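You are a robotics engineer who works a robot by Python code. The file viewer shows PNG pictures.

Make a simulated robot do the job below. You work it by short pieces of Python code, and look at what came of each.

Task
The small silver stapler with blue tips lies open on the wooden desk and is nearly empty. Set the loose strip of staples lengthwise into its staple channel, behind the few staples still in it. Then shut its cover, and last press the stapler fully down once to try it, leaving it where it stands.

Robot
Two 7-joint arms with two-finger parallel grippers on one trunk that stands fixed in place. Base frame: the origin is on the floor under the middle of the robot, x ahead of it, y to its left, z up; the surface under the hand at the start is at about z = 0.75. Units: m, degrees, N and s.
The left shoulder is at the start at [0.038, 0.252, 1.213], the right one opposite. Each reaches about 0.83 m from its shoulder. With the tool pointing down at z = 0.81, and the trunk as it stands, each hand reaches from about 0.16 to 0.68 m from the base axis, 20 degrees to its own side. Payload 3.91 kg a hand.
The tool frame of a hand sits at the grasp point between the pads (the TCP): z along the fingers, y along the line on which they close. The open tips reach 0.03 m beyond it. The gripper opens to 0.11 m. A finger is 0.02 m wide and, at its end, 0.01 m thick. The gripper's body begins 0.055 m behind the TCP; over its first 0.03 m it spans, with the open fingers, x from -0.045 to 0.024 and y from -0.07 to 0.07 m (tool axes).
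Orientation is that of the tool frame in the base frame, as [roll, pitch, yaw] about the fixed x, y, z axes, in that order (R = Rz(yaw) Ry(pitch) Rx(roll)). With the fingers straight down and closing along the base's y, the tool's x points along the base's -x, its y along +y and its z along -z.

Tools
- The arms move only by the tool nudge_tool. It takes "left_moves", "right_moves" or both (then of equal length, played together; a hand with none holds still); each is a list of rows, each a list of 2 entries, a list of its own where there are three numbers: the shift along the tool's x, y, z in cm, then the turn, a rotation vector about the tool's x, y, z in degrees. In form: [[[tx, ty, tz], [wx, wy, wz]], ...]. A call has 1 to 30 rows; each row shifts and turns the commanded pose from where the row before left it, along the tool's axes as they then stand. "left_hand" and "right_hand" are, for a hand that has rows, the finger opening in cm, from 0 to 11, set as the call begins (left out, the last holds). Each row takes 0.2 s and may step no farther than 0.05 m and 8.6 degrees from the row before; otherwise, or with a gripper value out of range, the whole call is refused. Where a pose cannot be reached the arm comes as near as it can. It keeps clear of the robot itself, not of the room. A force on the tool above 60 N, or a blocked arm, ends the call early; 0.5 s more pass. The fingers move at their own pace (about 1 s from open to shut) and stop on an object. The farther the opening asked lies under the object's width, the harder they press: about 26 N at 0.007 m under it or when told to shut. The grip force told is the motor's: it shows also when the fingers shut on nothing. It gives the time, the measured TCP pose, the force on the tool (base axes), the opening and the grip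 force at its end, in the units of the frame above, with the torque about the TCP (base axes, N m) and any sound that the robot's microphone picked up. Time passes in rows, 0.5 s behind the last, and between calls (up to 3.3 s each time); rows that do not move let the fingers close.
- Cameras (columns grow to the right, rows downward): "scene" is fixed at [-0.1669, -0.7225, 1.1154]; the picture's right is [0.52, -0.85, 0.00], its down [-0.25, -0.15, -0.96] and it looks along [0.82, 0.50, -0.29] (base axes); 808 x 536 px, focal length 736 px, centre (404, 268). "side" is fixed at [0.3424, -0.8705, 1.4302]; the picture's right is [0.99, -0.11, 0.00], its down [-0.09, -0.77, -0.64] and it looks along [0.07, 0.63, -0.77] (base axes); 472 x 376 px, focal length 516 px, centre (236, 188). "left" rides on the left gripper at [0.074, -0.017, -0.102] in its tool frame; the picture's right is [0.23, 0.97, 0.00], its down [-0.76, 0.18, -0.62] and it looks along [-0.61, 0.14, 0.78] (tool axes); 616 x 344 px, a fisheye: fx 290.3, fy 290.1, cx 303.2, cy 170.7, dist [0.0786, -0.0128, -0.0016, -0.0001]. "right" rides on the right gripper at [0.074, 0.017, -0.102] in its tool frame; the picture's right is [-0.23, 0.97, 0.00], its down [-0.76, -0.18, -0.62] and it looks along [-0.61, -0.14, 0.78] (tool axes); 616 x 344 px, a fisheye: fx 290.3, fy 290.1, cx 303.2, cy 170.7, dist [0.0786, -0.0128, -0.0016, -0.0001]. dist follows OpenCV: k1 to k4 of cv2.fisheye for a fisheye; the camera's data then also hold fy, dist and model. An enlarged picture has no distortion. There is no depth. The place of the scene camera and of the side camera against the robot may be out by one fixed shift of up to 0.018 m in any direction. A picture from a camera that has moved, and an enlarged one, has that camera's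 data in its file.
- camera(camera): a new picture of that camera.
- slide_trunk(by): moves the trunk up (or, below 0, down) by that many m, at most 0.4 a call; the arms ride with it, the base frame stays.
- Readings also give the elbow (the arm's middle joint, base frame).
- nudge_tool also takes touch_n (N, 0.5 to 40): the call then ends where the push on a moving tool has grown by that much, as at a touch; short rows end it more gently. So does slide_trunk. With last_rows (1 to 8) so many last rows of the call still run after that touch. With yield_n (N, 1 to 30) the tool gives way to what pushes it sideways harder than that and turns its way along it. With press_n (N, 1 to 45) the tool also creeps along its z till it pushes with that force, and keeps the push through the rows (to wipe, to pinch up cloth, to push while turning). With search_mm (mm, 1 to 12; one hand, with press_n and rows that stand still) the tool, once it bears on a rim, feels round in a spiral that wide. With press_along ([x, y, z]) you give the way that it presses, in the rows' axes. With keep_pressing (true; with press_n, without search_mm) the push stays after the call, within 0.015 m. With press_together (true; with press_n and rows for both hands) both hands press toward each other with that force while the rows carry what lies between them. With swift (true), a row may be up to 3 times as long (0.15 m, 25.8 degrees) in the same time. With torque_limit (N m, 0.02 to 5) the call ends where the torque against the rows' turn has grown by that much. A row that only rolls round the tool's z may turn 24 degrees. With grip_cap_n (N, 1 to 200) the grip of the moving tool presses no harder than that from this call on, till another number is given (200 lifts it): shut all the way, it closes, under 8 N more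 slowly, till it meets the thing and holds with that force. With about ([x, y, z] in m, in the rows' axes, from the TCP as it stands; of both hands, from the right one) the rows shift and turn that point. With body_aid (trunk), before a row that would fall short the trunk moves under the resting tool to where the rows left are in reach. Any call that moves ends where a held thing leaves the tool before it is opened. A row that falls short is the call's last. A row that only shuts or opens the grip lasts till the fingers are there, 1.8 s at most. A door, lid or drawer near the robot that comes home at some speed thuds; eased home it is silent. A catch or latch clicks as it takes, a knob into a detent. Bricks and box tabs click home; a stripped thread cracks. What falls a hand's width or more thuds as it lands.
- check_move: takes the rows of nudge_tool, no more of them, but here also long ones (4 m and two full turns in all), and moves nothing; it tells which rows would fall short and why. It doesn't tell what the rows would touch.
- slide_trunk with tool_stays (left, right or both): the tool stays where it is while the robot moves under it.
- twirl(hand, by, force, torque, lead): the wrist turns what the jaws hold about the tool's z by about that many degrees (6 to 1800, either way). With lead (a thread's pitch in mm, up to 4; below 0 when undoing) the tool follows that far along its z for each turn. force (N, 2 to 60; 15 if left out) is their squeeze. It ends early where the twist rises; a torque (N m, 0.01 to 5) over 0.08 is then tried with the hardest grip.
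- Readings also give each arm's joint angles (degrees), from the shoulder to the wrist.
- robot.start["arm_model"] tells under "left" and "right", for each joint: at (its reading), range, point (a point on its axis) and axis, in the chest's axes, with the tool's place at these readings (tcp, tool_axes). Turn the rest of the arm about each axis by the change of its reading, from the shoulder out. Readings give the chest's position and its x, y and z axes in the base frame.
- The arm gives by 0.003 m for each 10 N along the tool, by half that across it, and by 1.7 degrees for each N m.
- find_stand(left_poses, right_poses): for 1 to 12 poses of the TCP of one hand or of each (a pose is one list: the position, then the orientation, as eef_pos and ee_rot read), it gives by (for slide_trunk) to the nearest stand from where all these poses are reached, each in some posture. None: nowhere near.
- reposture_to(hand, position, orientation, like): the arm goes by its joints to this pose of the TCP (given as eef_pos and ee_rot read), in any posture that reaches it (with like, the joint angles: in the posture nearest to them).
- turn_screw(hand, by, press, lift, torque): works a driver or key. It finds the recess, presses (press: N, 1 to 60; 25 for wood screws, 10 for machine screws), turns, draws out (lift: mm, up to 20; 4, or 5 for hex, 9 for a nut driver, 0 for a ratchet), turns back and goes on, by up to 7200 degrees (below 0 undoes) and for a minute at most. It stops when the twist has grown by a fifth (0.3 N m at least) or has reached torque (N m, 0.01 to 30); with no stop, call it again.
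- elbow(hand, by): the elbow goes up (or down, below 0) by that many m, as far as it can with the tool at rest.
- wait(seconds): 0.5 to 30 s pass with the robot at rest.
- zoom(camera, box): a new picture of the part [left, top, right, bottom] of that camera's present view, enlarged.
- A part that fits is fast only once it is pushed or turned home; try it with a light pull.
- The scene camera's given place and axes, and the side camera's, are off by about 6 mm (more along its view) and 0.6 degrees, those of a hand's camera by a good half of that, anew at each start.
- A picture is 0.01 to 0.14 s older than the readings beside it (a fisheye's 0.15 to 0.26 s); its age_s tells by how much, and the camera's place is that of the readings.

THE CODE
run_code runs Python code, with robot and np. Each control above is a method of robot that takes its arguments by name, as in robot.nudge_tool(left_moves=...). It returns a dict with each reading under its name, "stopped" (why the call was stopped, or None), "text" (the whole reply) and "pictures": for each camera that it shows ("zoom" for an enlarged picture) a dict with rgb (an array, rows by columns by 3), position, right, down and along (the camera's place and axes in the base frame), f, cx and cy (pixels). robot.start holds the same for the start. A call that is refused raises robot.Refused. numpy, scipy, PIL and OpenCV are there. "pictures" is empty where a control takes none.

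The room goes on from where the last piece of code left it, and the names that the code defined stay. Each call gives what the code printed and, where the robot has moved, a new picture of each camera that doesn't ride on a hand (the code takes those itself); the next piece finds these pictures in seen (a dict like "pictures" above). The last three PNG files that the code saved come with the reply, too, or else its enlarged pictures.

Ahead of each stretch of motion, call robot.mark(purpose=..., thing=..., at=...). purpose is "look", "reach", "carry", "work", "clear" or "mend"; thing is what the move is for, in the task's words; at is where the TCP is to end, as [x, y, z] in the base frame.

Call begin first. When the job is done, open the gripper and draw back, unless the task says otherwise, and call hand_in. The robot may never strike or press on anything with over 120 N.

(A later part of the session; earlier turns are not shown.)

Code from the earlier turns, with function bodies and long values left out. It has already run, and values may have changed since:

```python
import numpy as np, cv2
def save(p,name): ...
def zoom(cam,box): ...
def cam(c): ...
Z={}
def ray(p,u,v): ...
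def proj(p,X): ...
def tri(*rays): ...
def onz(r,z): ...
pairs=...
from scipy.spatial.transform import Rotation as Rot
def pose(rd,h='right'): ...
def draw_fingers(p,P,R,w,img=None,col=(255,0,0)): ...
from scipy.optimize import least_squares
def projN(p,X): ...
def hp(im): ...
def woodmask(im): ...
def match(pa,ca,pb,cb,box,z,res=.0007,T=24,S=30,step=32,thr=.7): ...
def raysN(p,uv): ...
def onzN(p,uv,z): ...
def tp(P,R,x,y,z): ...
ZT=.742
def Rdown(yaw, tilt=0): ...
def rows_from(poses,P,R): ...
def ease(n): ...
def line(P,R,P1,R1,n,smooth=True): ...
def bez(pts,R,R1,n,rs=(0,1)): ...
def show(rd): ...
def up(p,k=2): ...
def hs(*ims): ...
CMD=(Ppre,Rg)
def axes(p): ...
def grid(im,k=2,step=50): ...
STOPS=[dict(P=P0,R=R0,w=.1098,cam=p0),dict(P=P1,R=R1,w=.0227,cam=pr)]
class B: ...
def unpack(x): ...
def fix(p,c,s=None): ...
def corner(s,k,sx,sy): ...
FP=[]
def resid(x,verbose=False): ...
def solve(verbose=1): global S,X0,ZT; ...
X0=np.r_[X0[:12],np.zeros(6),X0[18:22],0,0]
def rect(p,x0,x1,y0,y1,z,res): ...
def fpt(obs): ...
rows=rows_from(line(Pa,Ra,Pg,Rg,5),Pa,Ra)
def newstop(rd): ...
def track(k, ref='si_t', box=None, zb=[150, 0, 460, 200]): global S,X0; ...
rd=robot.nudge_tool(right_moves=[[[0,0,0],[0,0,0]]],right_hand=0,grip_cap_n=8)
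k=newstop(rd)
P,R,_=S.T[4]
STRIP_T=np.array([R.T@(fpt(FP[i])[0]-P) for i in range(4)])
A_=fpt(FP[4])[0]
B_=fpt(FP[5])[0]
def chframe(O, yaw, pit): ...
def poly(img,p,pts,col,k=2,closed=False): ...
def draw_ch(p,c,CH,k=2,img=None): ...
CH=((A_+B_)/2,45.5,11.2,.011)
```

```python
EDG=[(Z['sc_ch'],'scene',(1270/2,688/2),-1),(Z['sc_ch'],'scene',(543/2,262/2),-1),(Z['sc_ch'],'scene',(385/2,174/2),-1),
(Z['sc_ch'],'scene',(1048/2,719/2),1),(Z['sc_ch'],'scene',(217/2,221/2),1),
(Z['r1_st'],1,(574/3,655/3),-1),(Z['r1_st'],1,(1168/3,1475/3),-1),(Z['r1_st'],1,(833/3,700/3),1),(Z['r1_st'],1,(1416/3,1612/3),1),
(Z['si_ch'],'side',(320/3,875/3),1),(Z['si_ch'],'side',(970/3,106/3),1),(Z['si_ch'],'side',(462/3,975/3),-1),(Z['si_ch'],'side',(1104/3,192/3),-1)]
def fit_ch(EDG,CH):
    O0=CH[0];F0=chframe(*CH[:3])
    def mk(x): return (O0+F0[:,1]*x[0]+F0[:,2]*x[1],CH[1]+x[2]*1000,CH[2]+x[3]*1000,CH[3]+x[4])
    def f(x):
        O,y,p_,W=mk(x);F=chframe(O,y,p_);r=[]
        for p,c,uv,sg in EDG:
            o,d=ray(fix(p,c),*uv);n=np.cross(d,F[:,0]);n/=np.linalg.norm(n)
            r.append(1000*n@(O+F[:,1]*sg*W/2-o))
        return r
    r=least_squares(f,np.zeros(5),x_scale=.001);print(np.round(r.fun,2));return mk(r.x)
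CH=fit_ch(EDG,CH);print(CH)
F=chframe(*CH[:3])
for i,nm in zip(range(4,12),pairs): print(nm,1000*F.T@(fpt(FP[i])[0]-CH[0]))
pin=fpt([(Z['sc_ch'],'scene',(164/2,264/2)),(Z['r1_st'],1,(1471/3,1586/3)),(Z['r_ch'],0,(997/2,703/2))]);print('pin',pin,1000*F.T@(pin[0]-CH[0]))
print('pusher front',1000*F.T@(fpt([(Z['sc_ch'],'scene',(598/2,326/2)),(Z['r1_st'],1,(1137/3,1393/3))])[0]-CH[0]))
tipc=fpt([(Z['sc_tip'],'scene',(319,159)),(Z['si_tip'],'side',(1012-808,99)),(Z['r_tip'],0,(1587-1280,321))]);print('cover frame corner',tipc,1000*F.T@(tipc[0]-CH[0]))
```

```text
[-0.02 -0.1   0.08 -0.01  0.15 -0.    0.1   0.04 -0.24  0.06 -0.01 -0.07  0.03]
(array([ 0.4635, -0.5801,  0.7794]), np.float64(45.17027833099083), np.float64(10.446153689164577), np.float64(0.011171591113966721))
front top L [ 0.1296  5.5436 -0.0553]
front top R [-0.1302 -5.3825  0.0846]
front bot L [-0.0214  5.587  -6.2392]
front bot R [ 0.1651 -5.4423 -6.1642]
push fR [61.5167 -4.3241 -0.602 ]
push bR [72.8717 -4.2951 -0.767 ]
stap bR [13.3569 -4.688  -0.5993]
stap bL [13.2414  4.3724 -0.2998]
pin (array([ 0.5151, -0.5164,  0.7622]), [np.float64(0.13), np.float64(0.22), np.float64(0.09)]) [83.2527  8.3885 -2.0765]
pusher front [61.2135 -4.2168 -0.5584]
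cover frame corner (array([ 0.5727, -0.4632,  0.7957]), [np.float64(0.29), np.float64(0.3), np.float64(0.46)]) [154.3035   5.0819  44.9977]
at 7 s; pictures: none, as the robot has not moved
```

```python
def apply(C,rows):
    P,R=C
    for t,w in rows:
        P=P+R@np.array(t)/100;R=R@Rot.from_rotvec(np.radians(w)).as_matrix()
    return P,R
CMD=apply(apply(CMD,rows),[[[0,-0.06,0.18],[0,0,0]]])
print(CMD[0],Rot.from_matrix(CMD[1]).as_euler('xyz',degrees=True),'actual',S.T[4][0])
OFF=S.T[4][0]-CMD[0]
def go(poses,still=0,**kw):
    global CMD
    rows=rows_from(poses,*CMD)+[[[0,0,0],[0,0,0]]]*still
    rd=robot.nudge_tool(right_moves=rows,**kw);CMD=poses[-1];show(rd);return rd
Rc=Rdown(CH[1],CH[2]);F=chframe(*CH[:3])
U_T=.0308
def chpose(u,v,n): return CH[0]+F@np.array([u,v,n+.03])   # TCP with the fingertips n above the wall tops
Pin=chpose(U_T,-.0001,0);Phov=chpose(U_T,-.0001,.0065)
poses=bez([CMD[0],CMD[0]+[0,0,.06],Phov-OFF+F[:,2]*.045,Phov-OFF],CMD[1],Rc,16,(.08,.85))
print(np.array([p for p,_ in poses]))
robot.mark(purpose='carry',thing='loose strip of staples',at=[float(v) for v in Pin])
rd=go(poses,still=3)
k=newstop(rd);ms5=track(k,zb=[130,0,480,240])
Z['r5_f']=zoom('right',[262,84,342,164]);Z['r5_w']=zoom('right',[215,40,385,240]);Z['sc5_f']=zoom('scene',[572,384,644,432]);Z['si5_f']=zoom('side',[284,284,350,336])
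save(grid(Z['sc5_f']),'a.png');save(hs(grid(Z['si5_f'],1),grid(Z['r5_w'],1)),'b.png');save(grid(Z['r5_f']),'c.png')
```

```text
[ 0.3522 -0.503   0.7806] [-179.661     0.0919 -109.4385] actual [ 0.3509 -0.5027  0.7817]
[[ 0.3522 -0.503   0.7826]
 [ 0.3529 -0.5032  0.788 ]
 [ 0.3556 -0.5041  0.7959]
 [ 0.3616 -0.506   0.8052]
 [ 0.3718 -0.5093  0.8145]
 [ 0.3862 -0.5139  0.8229]
 [ 0.404  -0.5198  0.8295]
 [ 0.4237 -0.5265  0.8336]
 [ 0.4432 -0.5333  0.8351]
 [ 0.4606 -0.5396  0.8339]
 [ 0.4743 -0.5449  0.8303]
 [ 0.4837 -0.549   0.8252]
 [ 0.4889 -0.5518  0.8194]
 [ 0.4908 -0.5534  0.8139]
 [ 0.491  -0.5541  0.81  ]
 [ 0.4909 -0.5543  0.8085]]
{'time': 10.4, 'stopped': None, 'right_eef_pos': [0.49, -0.5548, 0.8087], 'right_ee_rot': [-180.0, -10.5, -134.6], 'right_contact_force': [-0.2, 0.1, -0.9], 'right_moment': [0.03, -0.01, -0.02], 'right_grip_width': 0.0089, 'right_grip_force': 7.2, 'right_joint angles': [57.6, 46.4, -32.8, 57.3, 46.8, -91.7, -49.5]}
right joints allow a turn about the tool's z of: [260.0, -130.0]
track [116, 148] med mm 0.024 P [ 488.1  -553.21  808.67] [-180.    -10.47 -134.67] d [-1.9   1.59 -0.03] [ 0.02 -0.02 -0.07]
at 10 s; pictures: scene, side, a.png, b.png, c.png
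```

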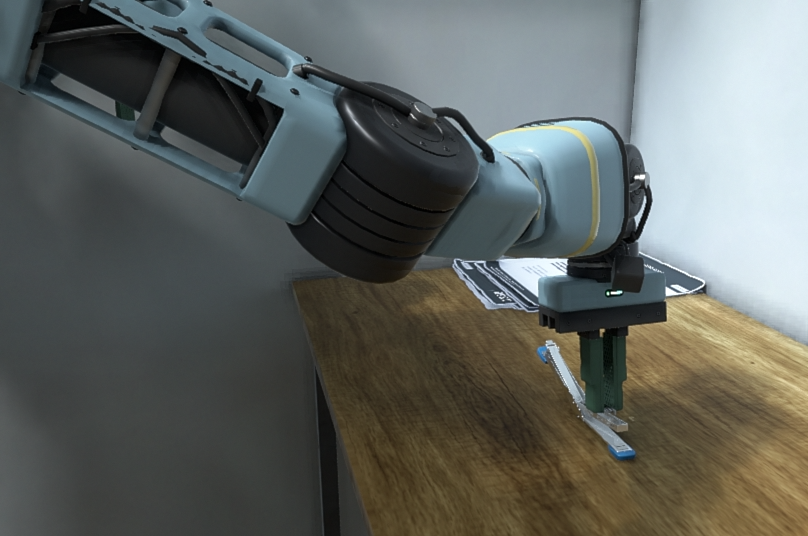

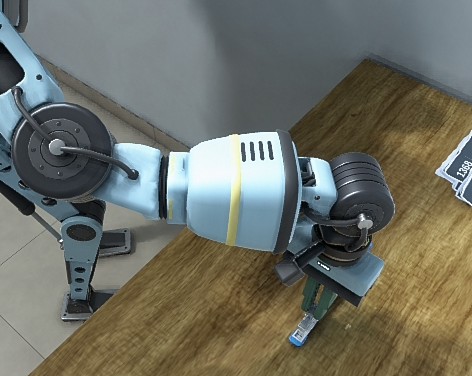

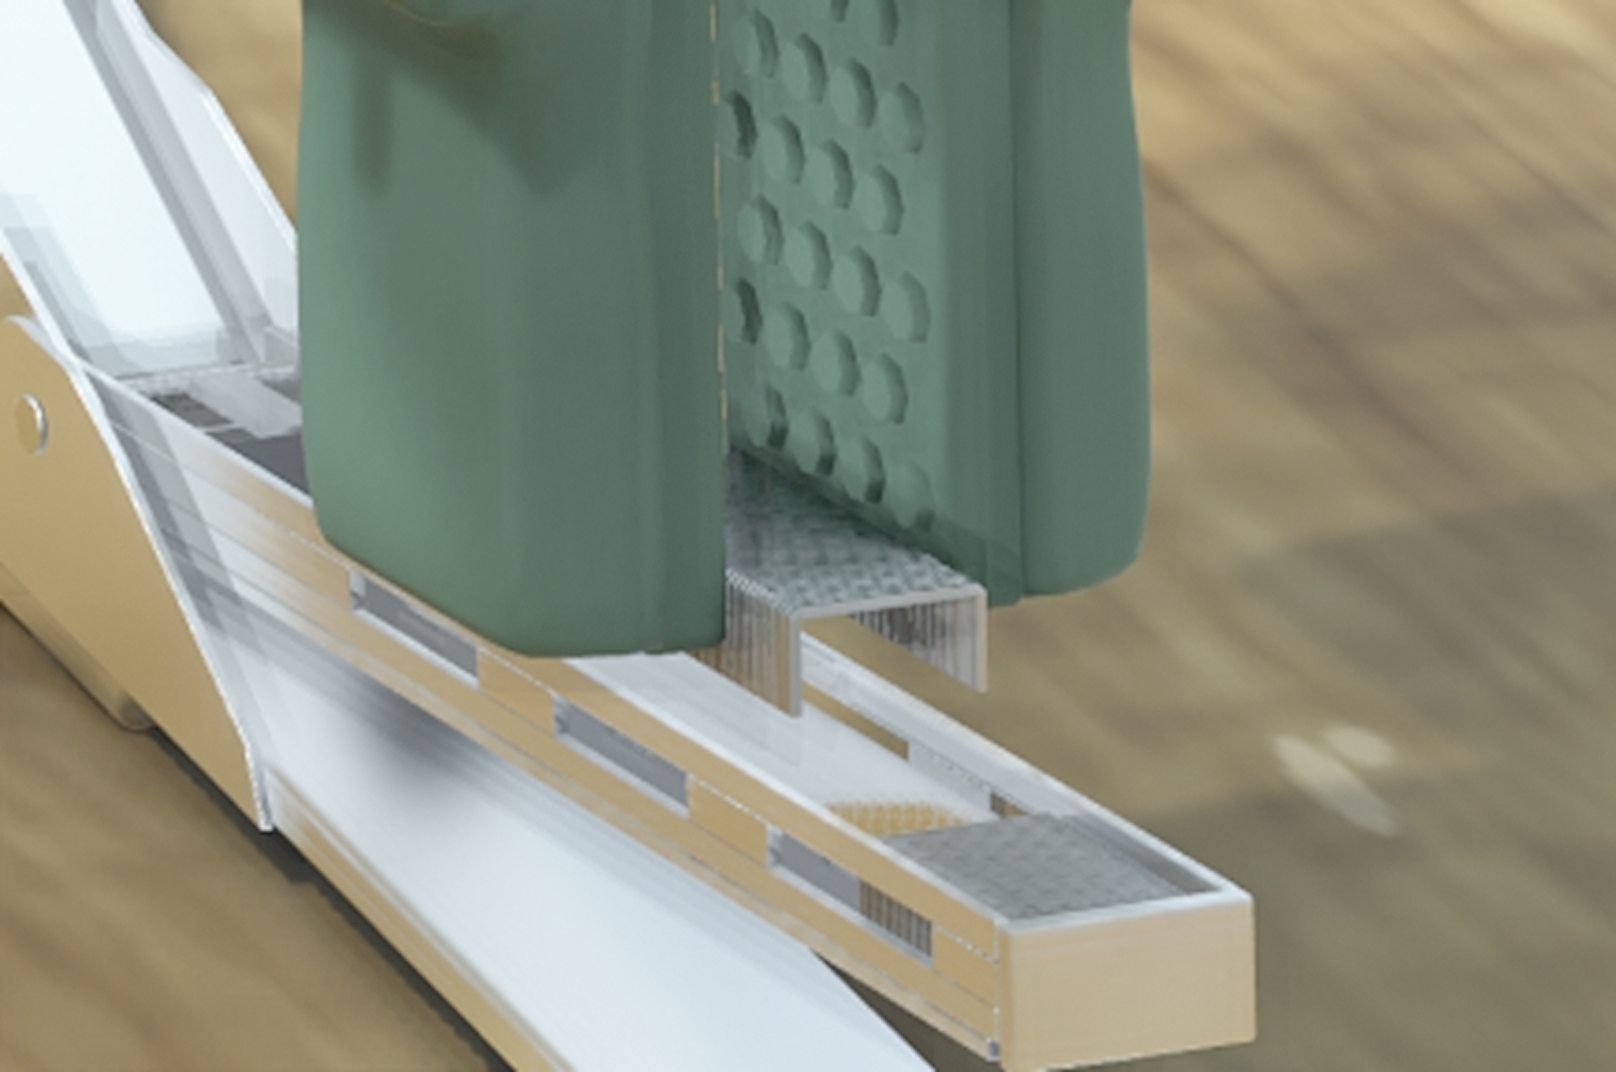

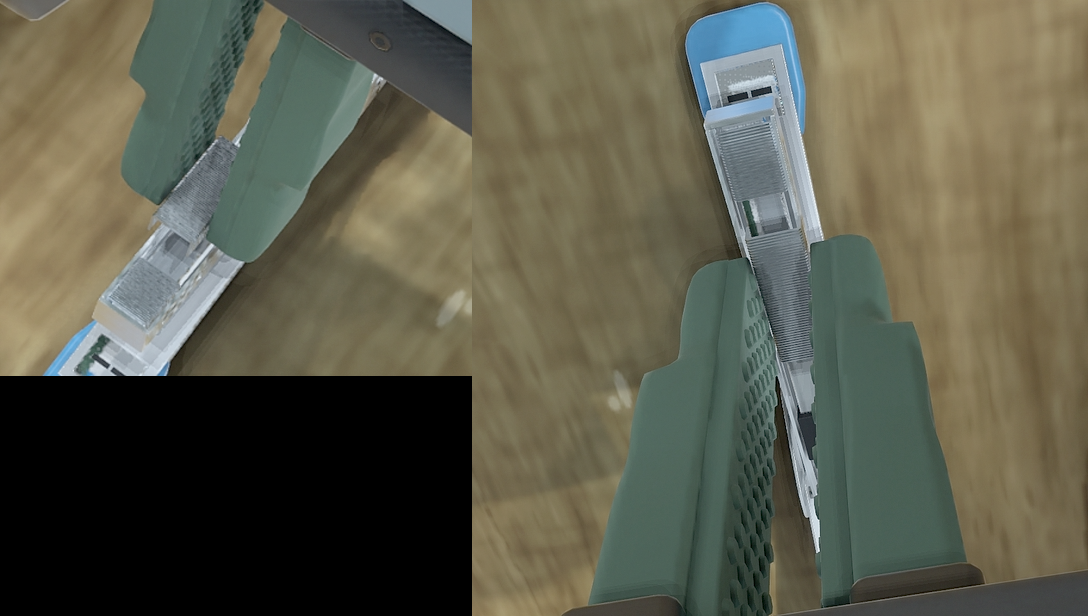

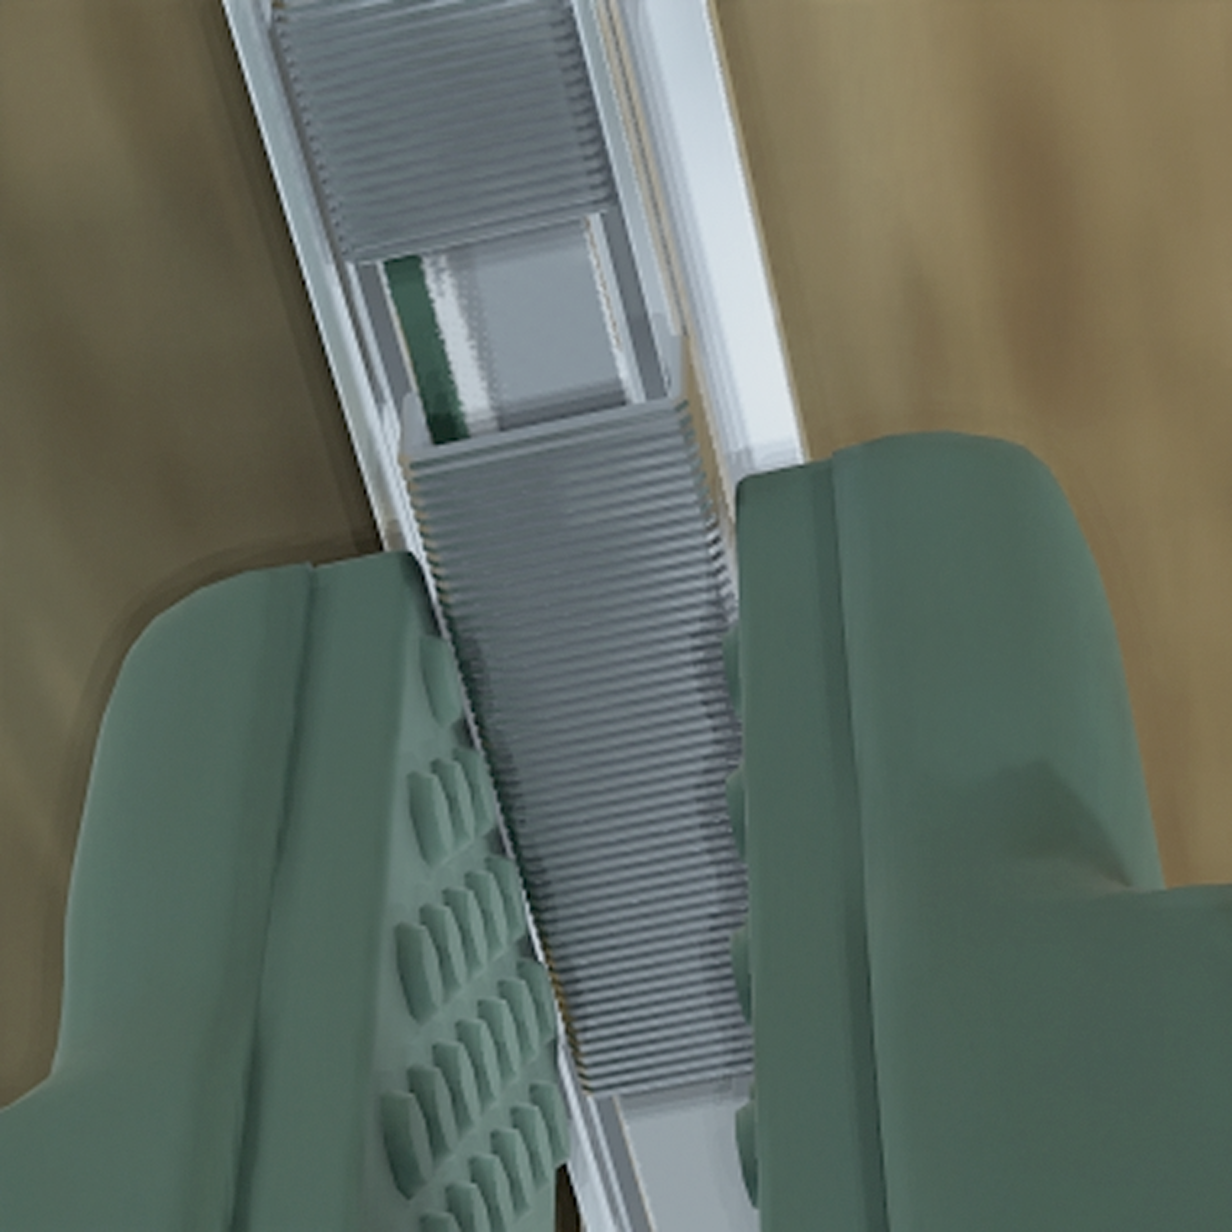

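```python
SY=.00012
def strip_pts(k,h=.00435):
    P,R,_=S.T[k]
    top=np.array([[.01413,SY+.00455,.02697],[.01413,SY-.00455,.02697],[-.0106,SY-.00455,.02697],[-.0106,SY+.00455,.02697]])
    return P+top@R.T,P+(top+[0,0,h])@R.T
def report(k):
    t,b=strip_pts(k);F=chframe(*CH[:3]);c=(b-CH[0])@F*1000
    print('leg bottoms in channel frame (u,v,n):\n',c.round(2),'\nmid v front/rear',c[:2,1].mean().round(2),c[2:,1].mean().round(2),'n',c[:,2].mean().round(2))
    return c
def overlay(p,c,k,kk=2):
    img=draw_ch(p,c,CH,kk);t,b=strip_pts(k);q=fix(p,c)
    poly(img,q,[b[0],t[0],t[1],b[1]],(255,255,0),kk);poly(img,q,[t[1],t[2],t[3],t[0]],(255,255,0),kk)
    return img
c5=report(5)
Z['r5_n']=zoom('right',[262,60,332,130])
save(overlay(Z['sc5_f'],'scene',5),'a.png');save(overlay(Z['r5_n'],5,5),'b.png');save(overlay(Z['si5_f'],'side',5,3),'c.png')
```

```text
leg bottoms in channel frame (u,v,n):
 [[16.34  6.19  4.09]
 [16.36 -2.91  4.09]
 [41.09 -2.84  4.08]
 [41.07  6.26  4.07]] 
mid v front/rear 1.64 1.71 n 4.08
at 10 s; pictures: a.png, b.png, c.png
```

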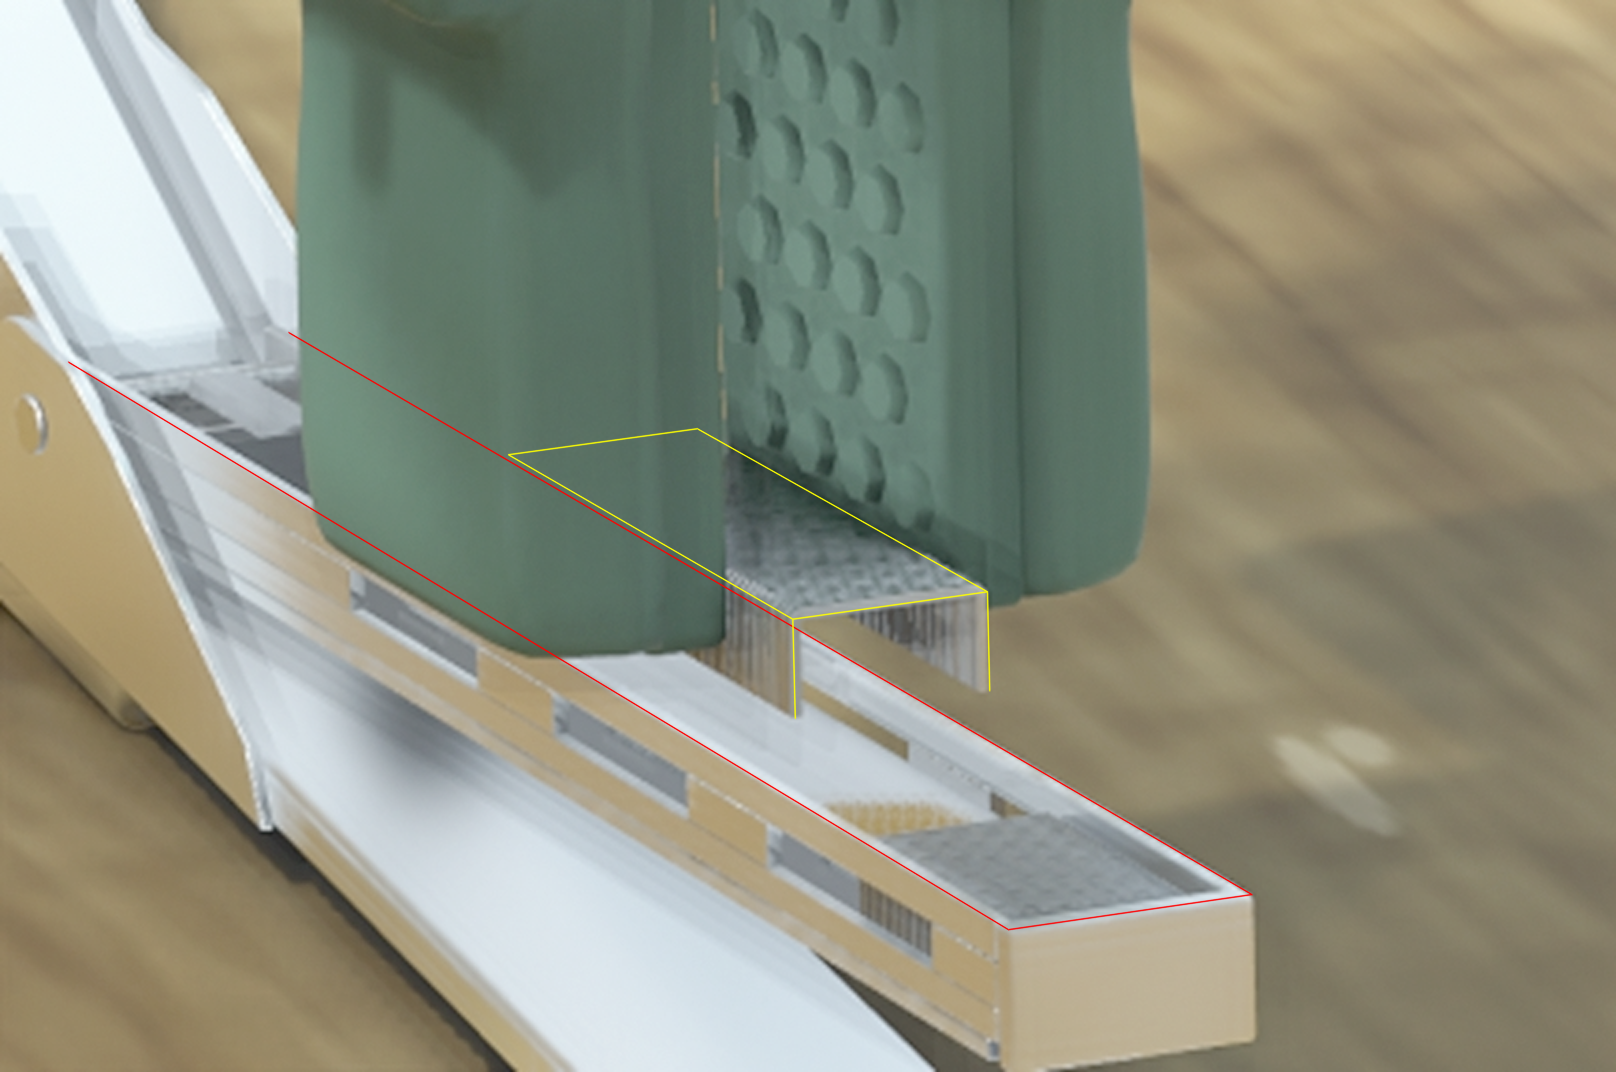

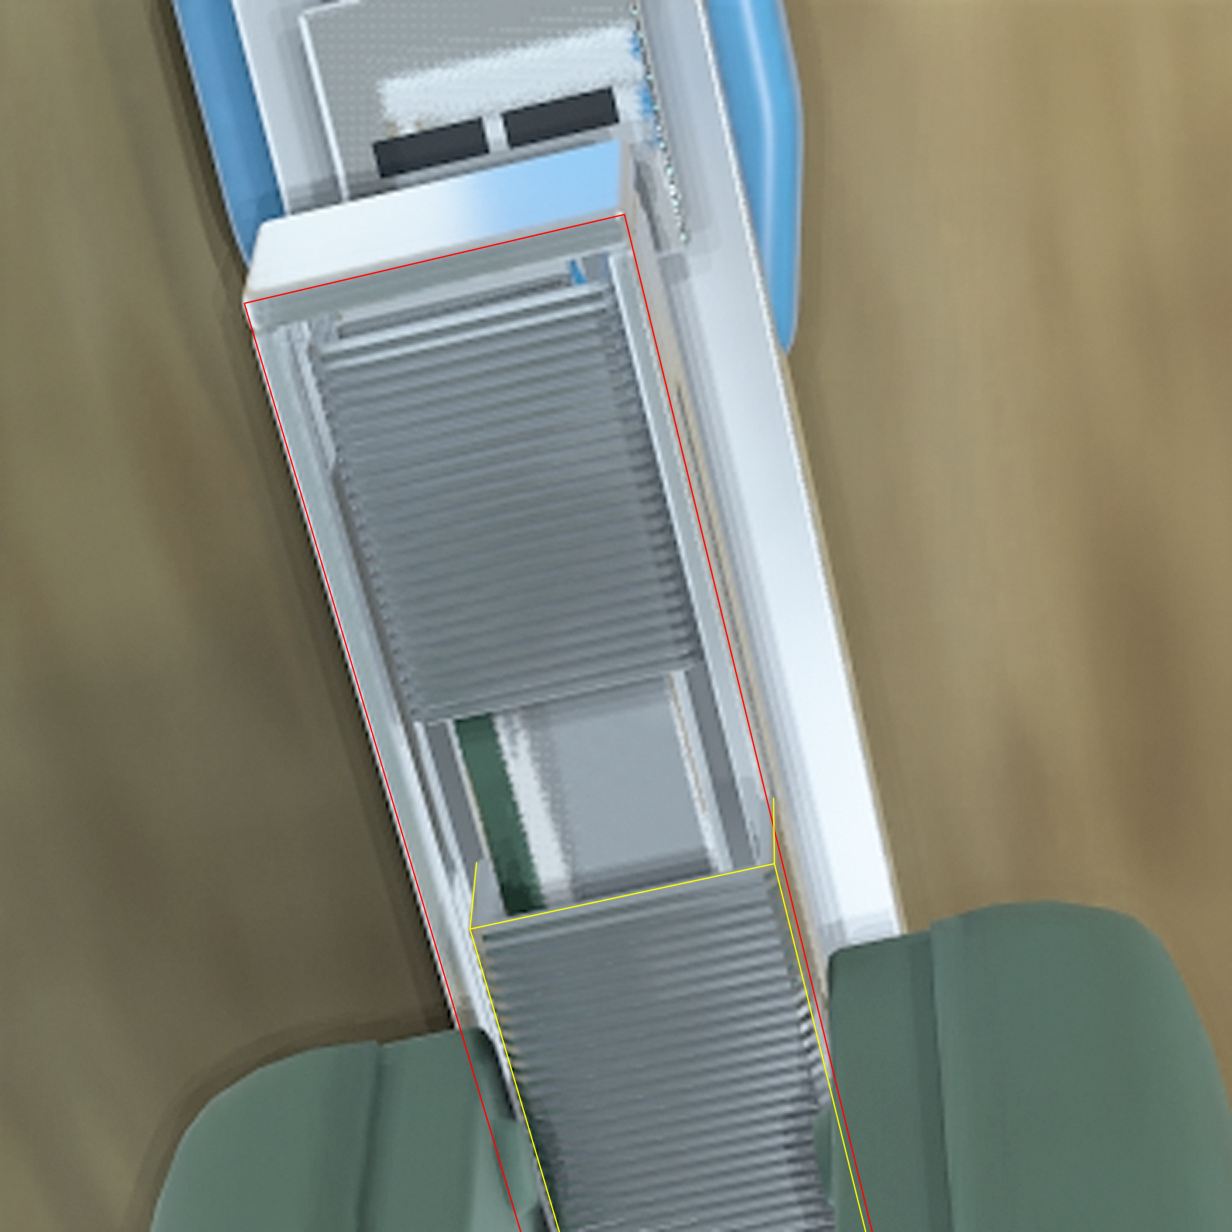

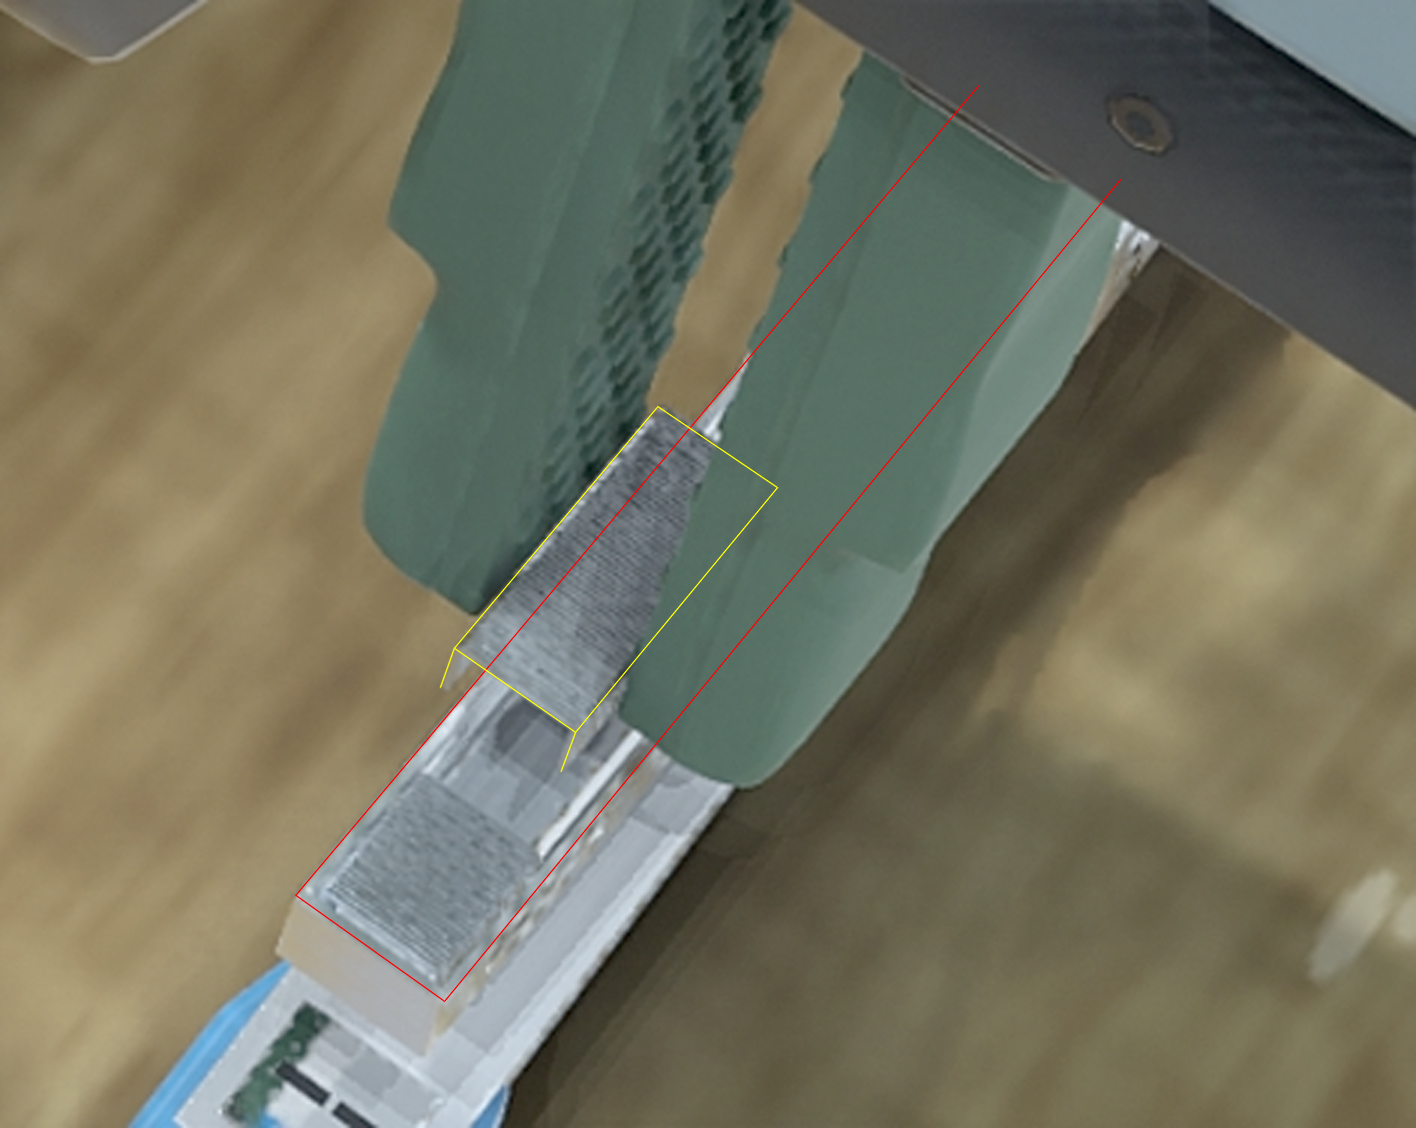

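```python
F=chframe(*CH[:3])
T=CMD[0]+F@np.array([0,-.00167,-.003])
rd=go(line(*CMD,T,CMD[1],3),still=3)
k=newstop(rd);ms6=track(k,zb=[130,0,480,240]);c6=report(k)
Z['r6_n']=zoom('right',[262,60,332,130]);Z['sc6_f']=zoom('scene',[584,396,636,432])
save(overlay(Z['sc6_f'],'scene',k),'a.png');save(overlay(Z['r6_n'],k,k),'b.png')
```

```text
{'time': 11.7, 'stopped': None, 'right_eef_pos': [0.4908, -0.5561, 0.8058], 'right_ee_rot': [-180.0, -10.5, -134.6], 'right_contact_force': [0.3, -0.6, -0.7], 'right_moment': [-0.01, -0.04, 0.0], 'right_grip_width': 0.0089, 'right_grip_force': 8.1, 'right_joint angles': [58.0, 46.0, -33.0, 56.0, 46.6, -91.1, -50.1]}
right joints allow a turn about the tool's z of: [260.0, -120.0]
track [115, 143] med mm 0.025 P [ 489.61 -554.6   805.91] [-180.    -10.47 -134.66] d [-1.19  1.5   0.11] [ 0.02 -0.02 -0.06]
leg bottoms in channel frame (u,v,n):
 [[16.92  4.14  1.39]
 [16.94 -4.96  1.39]
 [41.67 -4.89  1.38]
 [41.65  4.21  1.37]] 
mid v front/rear -0.41 -0.34 n 1.38
at 12 s; pictures: scene, side, a.png, b.png
```

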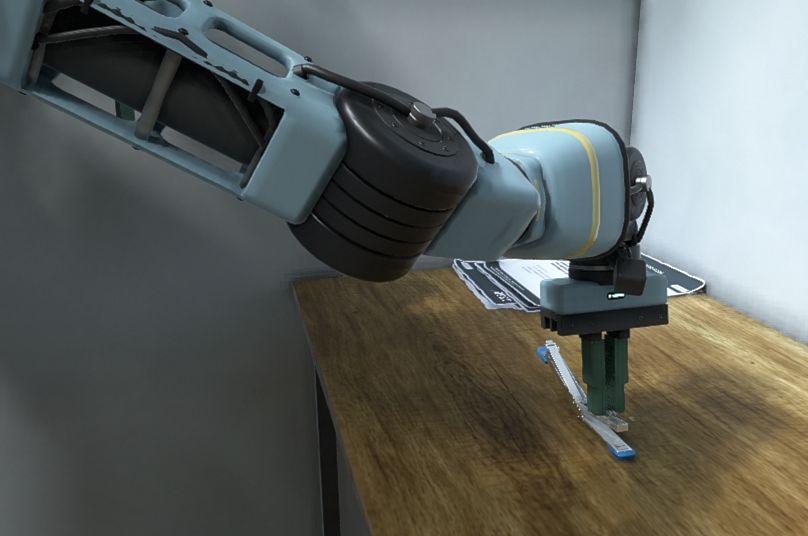

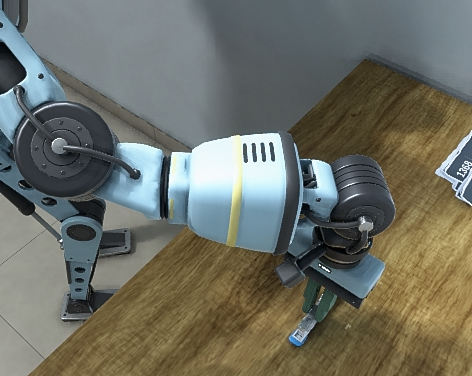

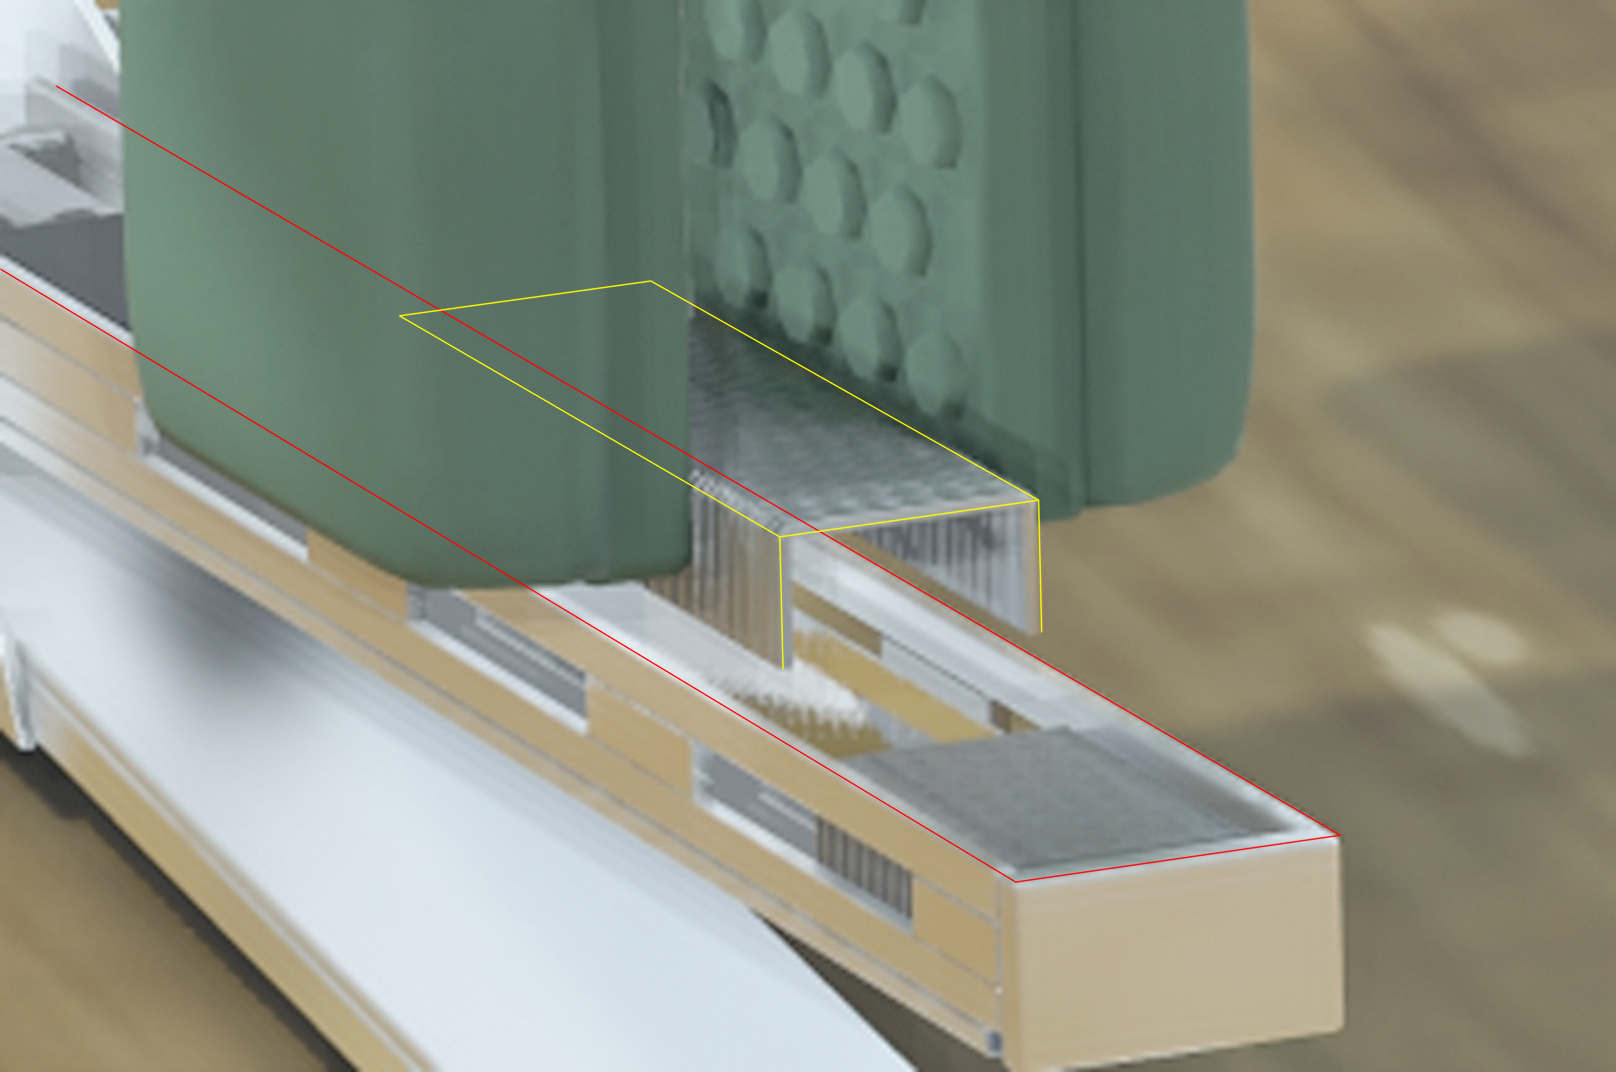

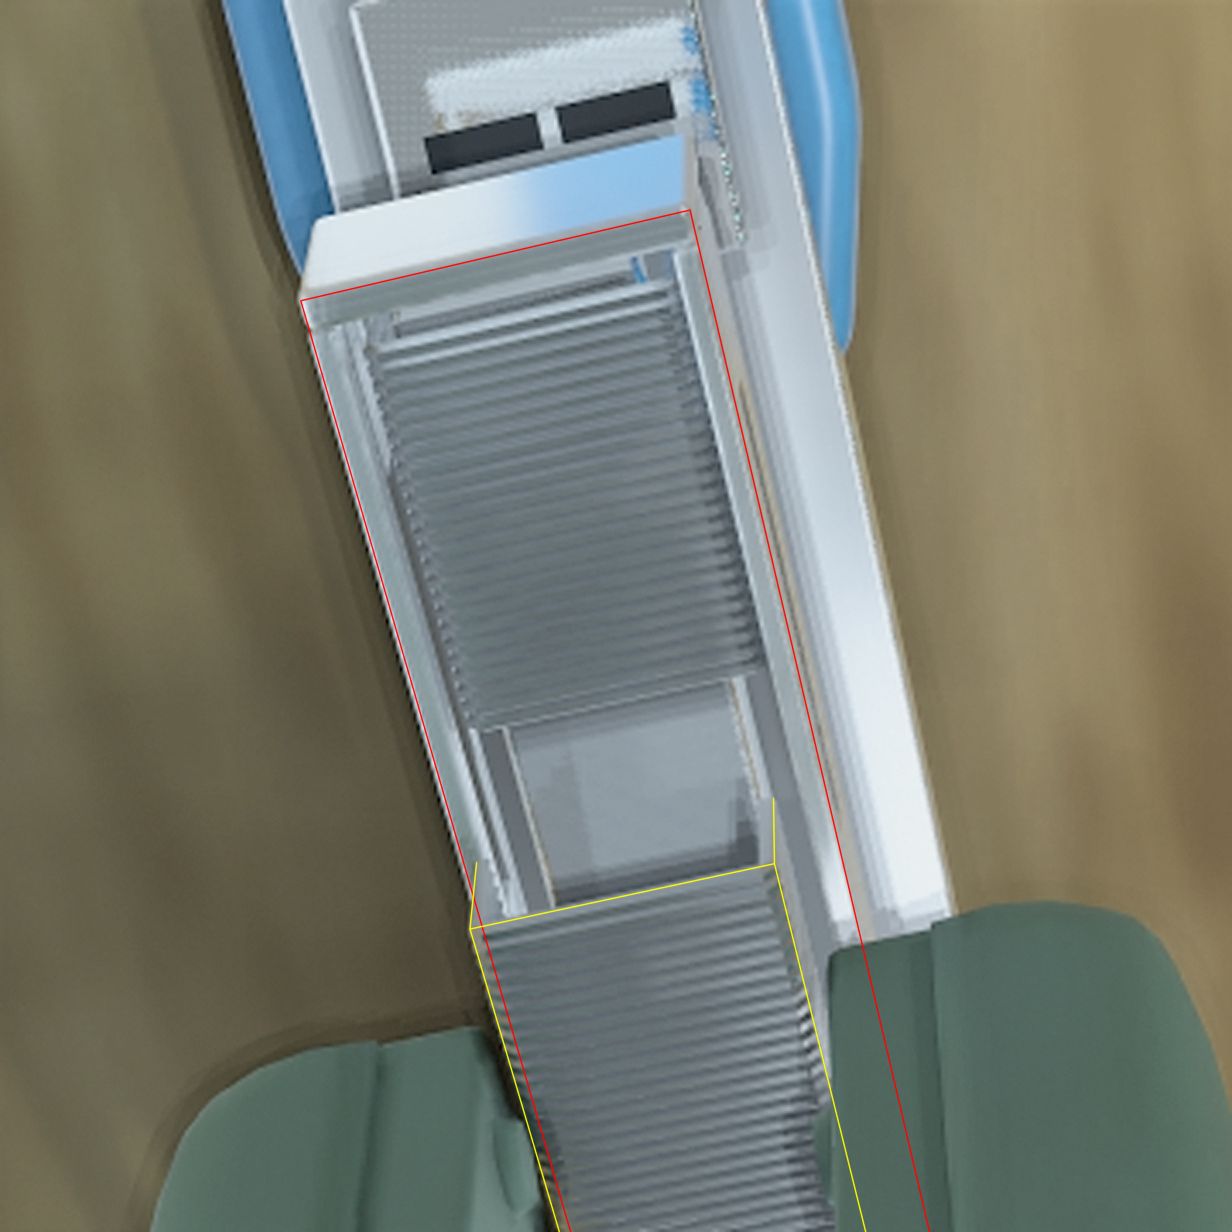

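```python
T=CMD[0]+F@np.array([0,.00033,-.0006])
rd=go(line(*CMD,T,CMD[1],2),still=4)
k=newstop(rd);ms7=track(k,zb=[130,0,480,240]);c7=report(k)
Z['r7_n']=zoom('right',[278,88,322,132]);Z['sc7_f']=zoom('scene',[584,396,636,432])
save(overlay(Z['sc7_f'],'scene',k),'a.png');save(overlay(Z['r7_n'],k,k),'b.png')
```

```text
{'time': 13.0, 'stopped': None, 'right_eef_pos': [0.4907, -0.5561, 0.8071], 'right_ee_rot': [-180.0, -10.5, -134.6], 'right_contact_force': [0.2, -0.3, 0.0], 'right_moment': [-0.01, 0.0, 0.02], 'right_grip_width': 0.0089, 'right_grip_force': 7.4, 'right_joint angles': [57.8, 46.0, -32.9, 56.3, 46.6, -91.1, -49.9]}
right joints allow a turn about the tool's z of: [260.0, -120.0]
track [115, 143] med mm 0.022 P [ 488.79 -554.2   805.44] [ 179.98  -10.47 -134.67] d [-1.91  1.9  -1.66] [ 0.03 -0.   -0.08]
leg bottoms in channel frame (u,v,n):
 [[16.71  5.02  0.87]
 [16.74 -4.08  0.87]
 [41.47 -4.01  0.86]
 [41.44  5.09  0.86]] 
mid v front/rear 0.47 0.54 n 0.87
at 13 s; pictures: scene, side, a.png, b.png
```

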